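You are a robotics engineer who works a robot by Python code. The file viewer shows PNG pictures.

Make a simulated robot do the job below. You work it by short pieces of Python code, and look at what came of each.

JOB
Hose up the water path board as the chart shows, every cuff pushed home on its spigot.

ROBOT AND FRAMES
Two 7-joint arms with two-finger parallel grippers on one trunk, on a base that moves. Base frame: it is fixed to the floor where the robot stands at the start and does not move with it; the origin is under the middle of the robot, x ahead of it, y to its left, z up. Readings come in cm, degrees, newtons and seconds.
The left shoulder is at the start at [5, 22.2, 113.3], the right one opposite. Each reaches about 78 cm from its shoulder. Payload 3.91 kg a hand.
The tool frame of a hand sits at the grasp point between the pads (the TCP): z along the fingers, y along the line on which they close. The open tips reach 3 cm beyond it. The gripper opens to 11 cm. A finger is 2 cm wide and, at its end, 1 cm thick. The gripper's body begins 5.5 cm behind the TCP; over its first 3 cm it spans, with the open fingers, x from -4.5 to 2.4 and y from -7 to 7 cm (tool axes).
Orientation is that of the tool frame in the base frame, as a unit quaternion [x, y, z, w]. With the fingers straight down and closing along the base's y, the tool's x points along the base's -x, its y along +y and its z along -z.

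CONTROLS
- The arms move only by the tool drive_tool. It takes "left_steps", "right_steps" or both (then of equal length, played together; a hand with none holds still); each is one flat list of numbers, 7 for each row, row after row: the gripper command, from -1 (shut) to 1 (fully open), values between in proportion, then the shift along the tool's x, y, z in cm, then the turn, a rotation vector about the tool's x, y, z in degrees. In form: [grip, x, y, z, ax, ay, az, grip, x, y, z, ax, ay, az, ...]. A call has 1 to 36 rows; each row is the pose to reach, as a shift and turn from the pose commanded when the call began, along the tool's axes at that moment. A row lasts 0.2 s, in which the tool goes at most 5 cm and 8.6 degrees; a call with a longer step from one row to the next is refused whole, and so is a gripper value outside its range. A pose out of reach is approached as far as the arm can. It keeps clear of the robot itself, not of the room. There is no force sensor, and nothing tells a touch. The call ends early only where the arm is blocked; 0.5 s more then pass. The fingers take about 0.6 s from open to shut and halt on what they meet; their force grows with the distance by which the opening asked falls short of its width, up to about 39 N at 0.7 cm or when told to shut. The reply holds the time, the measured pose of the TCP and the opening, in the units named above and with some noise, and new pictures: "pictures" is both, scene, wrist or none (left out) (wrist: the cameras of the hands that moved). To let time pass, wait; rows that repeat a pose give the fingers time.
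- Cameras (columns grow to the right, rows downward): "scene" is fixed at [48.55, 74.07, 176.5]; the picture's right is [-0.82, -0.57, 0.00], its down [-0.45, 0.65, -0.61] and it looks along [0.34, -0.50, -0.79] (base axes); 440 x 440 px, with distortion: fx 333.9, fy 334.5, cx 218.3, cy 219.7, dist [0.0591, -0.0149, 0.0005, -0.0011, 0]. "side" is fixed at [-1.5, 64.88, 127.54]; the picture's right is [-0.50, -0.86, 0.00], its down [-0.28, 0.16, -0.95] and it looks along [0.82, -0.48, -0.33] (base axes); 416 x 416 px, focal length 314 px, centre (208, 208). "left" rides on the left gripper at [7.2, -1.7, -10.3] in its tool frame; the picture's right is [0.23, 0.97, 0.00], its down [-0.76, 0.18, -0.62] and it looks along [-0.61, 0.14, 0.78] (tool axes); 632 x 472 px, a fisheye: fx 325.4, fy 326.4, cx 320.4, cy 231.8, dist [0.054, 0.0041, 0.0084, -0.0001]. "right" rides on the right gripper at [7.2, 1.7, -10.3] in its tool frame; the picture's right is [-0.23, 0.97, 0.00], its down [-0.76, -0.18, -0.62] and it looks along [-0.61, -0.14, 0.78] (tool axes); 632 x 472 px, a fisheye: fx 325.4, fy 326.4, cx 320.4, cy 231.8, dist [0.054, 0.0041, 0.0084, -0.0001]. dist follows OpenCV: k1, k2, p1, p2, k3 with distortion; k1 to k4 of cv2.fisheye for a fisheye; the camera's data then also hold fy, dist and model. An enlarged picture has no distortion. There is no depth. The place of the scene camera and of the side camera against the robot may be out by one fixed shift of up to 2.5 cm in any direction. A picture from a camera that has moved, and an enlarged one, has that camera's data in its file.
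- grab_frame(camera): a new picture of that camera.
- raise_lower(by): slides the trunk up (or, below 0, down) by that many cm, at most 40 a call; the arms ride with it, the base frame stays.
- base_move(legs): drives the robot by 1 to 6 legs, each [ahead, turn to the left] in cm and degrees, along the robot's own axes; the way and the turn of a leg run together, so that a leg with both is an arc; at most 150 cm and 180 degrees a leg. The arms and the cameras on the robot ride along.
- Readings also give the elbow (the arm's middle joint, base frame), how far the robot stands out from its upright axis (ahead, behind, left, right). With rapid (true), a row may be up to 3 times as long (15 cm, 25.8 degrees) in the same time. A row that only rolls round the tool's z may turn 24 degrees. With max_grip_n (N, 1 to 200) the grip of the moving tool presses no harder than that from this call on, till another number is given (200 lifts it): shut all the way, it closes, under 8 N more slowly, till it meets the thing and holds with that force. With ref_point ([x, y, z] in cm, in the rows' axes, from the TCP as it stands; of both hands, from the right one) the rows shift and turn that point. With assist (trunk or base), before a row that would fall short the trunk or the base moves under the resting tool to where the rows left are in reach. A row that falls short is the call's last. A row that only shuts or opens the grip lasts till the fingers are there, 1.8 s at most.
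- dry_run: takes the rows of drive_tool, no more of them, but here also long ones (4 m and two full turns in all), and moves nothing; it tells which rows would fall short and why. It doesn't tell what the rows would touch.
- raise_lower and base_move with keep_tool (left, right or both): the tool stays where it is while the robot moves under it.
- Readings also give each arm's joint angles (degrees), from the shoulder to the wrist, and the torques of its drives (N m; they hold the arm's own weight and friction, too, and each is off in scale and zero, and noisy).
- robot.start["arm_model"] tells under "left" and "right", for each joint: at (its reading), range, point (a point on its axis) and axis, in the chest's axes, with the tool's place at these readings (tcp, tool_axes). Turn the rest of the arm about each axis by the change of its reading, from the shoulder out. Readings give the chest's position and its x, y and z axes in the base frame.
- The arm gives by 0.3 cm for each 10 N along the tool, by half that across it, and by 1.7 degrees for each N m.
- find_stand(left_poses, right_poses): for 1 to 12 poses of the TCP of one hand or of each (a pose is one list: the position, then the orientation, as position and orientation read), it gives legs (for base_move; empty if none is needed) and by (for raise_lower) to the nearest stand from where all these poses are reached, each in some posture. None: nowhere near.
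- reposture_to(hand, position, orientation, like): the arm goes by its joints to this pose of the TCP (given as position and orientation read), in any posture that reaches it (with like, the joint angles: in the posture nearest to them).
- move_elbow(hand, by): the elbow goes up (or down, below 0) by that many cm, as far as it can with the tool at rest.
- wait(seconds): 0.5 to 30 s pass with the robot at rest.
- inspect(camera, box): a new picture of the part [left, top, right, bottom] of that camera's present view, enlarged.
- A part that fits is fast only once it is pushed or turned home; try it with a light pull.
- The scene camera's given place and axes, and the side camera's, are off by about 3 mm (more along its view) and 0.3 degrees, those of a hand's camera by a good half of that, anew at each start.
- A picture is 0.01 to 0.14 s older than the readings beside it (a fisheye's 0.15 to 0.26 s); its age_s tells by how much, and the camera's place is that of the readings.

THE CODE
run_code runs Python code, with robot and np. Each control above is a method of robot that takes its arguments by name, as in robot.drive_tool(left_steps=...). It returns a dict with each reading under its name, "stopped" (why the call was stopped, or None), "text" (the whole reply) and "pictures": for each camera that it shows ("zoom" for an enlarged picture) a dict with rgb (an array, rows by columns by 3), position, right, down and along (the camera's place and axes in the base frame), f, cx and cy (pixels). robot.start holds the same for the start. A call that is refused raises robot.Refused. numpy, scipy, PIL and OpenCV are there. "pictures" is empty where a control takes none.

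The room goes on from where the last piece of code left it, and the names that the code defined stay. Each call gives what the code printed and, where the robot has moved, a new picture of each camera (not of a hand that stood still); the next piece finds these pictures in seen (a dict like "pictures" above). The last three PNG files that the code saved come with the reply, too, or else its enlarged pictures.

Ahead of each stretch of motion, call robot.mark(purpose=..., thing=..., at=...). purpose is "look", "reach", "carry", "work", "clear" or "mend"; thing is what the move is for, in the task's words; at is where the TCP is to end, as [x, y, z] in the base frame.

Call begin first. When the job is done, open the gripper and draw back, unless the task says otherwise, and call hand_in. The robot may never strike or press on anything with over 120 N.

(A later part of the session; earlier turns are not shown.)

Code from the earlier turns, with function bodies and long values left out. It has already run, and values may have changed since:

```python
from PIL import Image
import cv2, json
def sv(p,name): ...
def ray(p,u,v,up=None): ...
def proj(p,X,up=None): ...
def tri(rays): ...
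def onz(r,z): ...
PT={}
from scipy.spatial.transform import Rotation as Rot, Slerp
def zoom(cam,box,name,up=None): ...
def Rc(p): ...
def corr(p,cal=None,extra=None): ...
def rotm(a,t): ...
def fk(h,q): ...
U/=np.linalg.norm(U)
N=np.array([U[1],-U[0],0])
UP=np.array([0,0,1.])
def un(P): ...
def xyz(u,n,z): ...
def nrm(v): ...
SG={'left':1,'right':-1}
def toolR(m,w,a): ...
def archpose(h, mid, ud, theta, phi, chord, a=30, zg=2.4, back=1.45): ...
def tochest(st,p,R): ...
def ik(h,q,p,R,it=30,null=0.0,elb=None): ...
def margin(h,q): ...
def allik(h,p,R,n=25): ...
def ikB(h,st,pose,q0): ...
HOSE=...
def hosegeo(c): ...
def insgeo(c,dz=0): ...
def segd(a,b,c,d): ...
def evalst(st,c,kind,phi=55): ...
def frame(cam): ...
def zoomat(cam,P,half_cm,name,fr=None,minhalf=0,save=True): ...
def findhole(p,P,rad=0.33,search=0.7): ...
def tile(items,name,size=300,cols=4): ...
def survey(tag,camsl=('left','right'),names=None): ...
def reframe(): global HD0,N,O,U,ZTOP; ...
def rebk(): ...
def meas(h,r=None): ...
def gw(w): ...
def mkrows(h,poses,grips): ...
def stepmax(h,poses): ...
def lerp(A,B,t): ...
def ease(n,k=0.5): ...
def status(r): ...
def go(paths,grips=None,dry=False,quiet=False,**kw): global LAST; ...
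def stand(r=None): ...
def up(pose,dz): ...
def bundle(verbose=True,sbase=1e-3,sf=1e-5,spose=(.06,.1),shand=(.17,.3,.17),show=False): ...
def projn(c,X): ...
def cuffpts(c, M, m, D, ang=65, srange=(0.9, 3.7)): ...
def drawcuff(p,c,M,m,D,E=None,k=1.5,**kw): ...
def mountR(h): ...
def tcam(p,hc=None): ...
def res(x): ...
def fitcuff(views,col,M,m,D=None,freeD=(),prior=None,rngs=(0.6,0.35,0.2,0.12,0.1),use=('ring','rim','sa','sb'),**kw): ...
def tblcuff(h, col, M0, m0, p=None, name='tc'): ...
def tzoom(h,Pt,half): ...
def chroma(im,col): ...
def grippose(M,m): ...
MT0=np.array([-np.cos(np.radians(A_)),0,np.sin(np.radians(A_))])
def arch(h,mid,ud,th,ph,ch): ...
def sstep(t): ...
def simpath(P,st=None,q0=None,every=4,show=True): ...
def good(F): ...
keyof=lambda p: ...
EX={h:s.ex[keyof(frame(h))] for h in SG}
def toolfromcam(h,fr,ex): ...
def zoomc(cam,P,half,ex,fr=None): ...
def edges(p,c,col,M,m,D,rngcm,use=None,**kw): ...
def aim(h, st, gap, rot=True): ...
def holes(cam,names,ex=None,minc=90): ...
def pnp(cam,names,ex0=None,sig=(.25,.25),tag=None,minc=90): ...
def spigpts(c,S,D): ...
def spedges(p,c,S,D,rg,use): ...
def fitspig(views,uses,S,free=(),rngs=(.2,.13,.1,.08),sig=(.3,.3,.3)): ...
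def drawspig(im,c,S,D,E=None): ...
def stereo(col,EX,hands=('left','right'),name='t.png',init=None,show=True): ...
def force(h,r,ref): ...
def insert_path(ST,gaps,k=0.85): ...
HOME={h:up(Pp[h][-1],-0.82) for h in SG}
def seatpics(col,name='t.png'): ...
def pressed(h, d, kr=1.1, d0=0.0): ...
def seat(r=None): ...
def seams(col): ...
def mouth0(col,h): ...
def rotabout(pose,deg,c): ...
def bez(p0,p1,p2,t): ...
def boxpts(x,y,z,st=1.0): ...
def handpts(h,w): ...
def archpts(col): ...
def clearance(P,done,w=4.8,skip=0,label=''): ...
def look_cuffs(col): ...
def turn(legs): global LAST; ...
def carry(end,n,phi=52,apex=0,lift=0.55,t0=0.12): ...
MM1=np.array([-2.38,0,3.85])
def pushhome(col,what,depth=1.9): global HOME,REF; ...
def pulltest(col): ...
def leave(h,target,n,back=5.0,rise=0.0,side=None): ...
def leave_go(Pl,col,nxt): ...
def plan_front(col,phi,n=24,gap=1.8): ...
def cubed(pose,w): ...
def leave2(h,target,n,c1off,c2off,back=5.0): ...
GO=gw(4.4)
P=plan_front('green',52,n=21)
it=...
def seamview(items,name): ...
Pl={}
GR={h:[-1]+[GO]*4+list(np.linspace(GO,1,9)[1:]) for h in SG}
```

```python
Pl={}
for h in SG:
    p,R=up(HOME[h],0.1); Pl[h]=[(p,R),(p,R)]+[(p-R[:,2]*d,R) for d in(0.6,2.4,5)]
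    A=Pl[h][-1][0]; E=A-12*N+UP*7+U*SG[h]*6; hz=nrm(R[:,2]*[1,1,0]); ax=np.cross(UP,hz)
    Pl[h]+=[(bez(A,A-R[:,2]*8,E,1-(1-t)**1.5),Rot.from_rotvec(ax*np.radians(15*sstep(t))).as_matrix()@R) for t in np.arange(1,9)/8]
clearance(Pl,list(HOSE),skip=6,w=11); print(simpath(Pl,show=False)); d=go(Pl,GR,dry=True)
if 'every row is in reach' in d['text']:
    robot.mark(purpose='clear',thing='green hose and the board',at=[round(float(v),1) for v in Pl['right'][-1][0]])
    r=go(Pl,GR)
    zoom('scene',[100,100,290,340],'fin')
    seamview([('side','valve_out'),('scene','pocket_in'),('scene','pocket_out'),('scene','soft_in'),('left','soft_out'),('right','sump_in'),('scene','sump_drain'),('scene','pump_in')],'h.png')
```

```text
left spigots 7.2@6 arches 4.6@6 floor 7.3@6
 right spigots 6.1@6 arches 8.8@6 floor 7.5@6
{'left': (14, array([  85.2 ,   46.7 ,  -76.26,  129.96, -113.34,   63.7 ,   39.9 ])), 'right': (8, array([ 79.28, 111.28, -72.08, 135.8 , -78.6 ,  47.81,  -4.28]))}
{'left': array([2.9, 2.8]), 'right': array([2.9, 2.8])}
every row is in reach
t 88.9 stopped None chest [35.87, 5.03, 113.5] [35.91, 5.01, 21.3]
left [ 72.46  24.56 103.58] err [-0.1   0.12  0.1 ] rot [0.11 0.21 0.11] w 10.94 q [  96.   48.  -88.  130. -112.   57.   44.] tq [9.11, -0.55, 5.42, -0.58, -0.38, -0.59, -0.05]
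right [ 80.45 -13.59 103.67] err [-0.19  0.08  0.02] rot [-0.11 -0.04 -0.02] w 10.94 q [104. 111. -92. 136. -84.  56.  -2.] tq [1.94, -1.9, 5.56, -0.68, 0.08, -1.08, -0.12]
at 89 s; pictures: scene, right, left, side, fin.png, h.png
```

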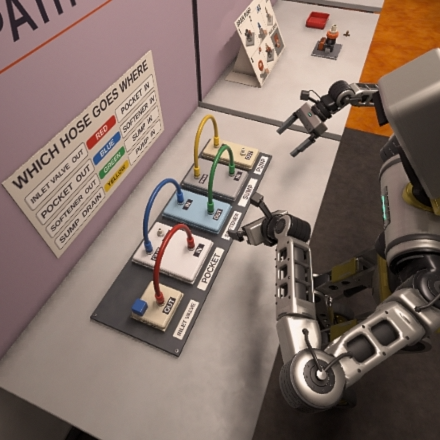

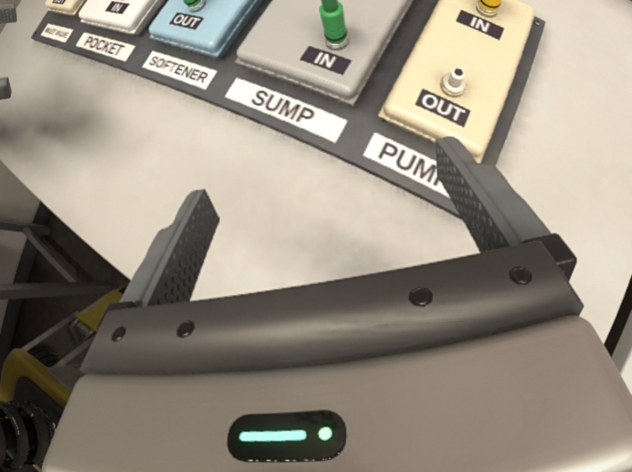

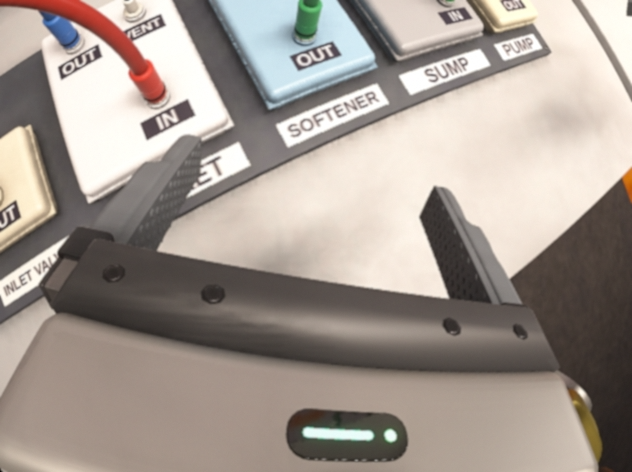

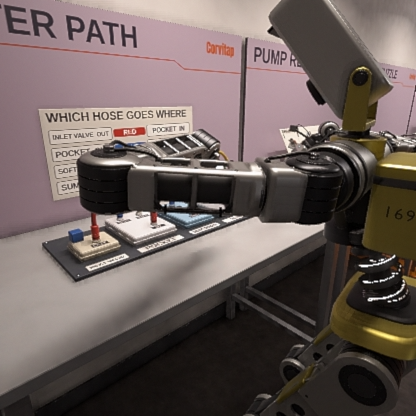

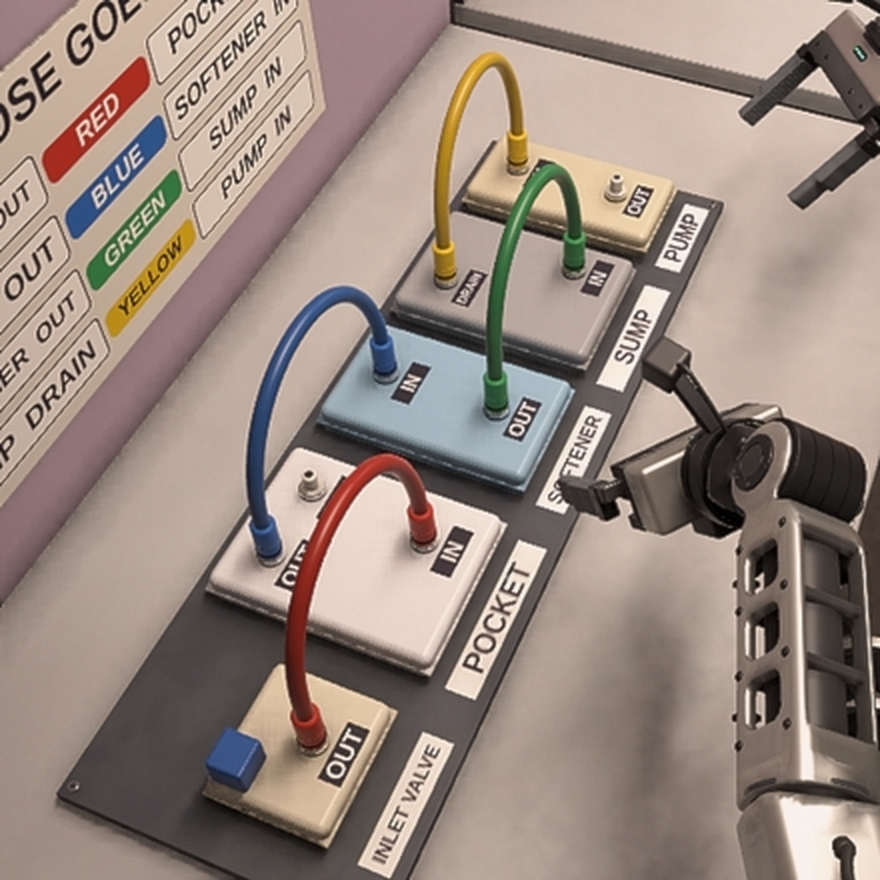

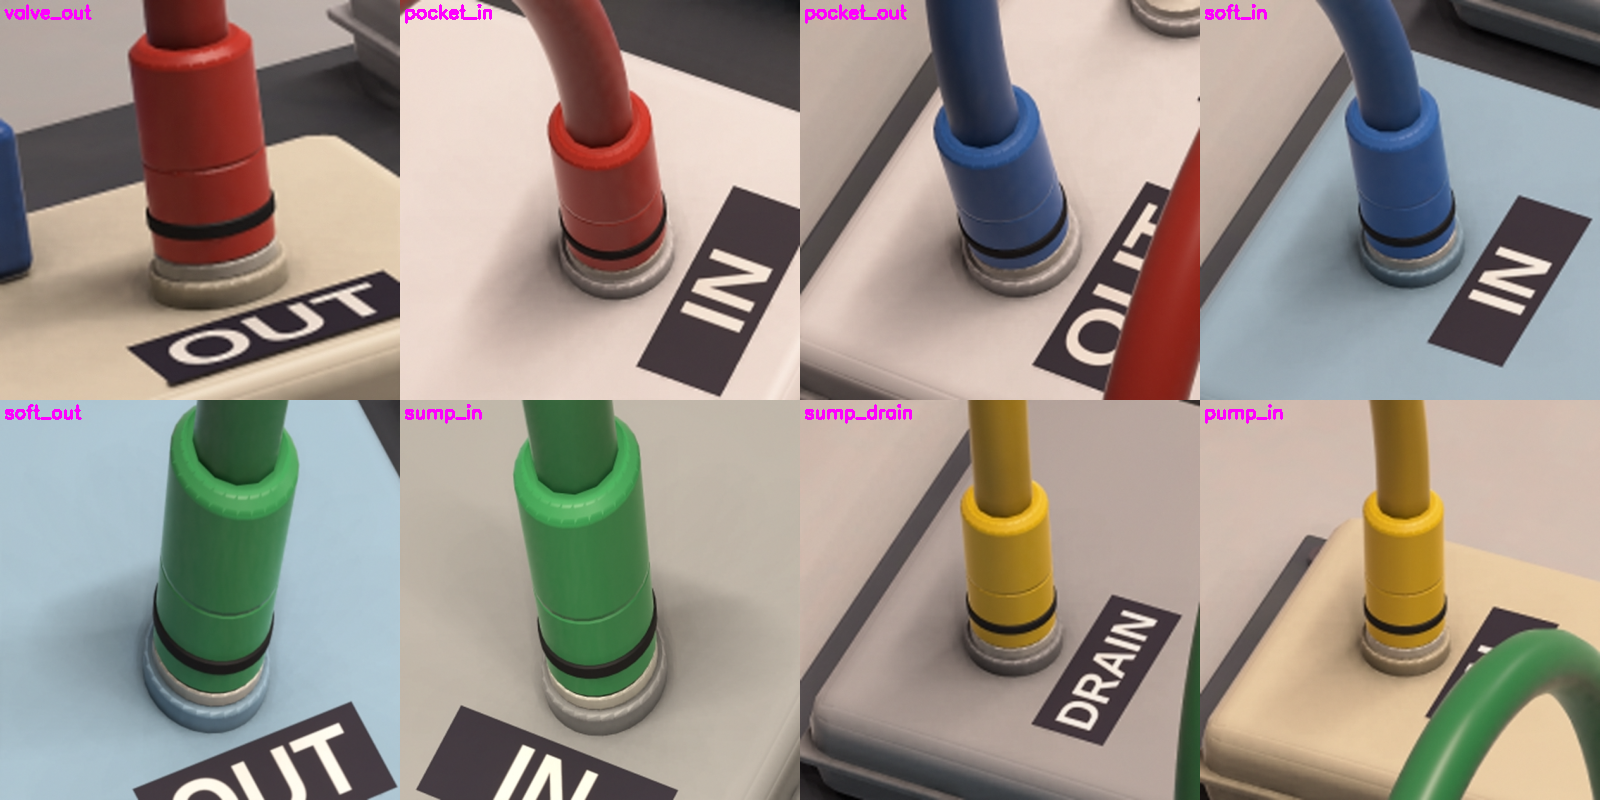

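Request:
hand_in()

```text
Handed in.
```

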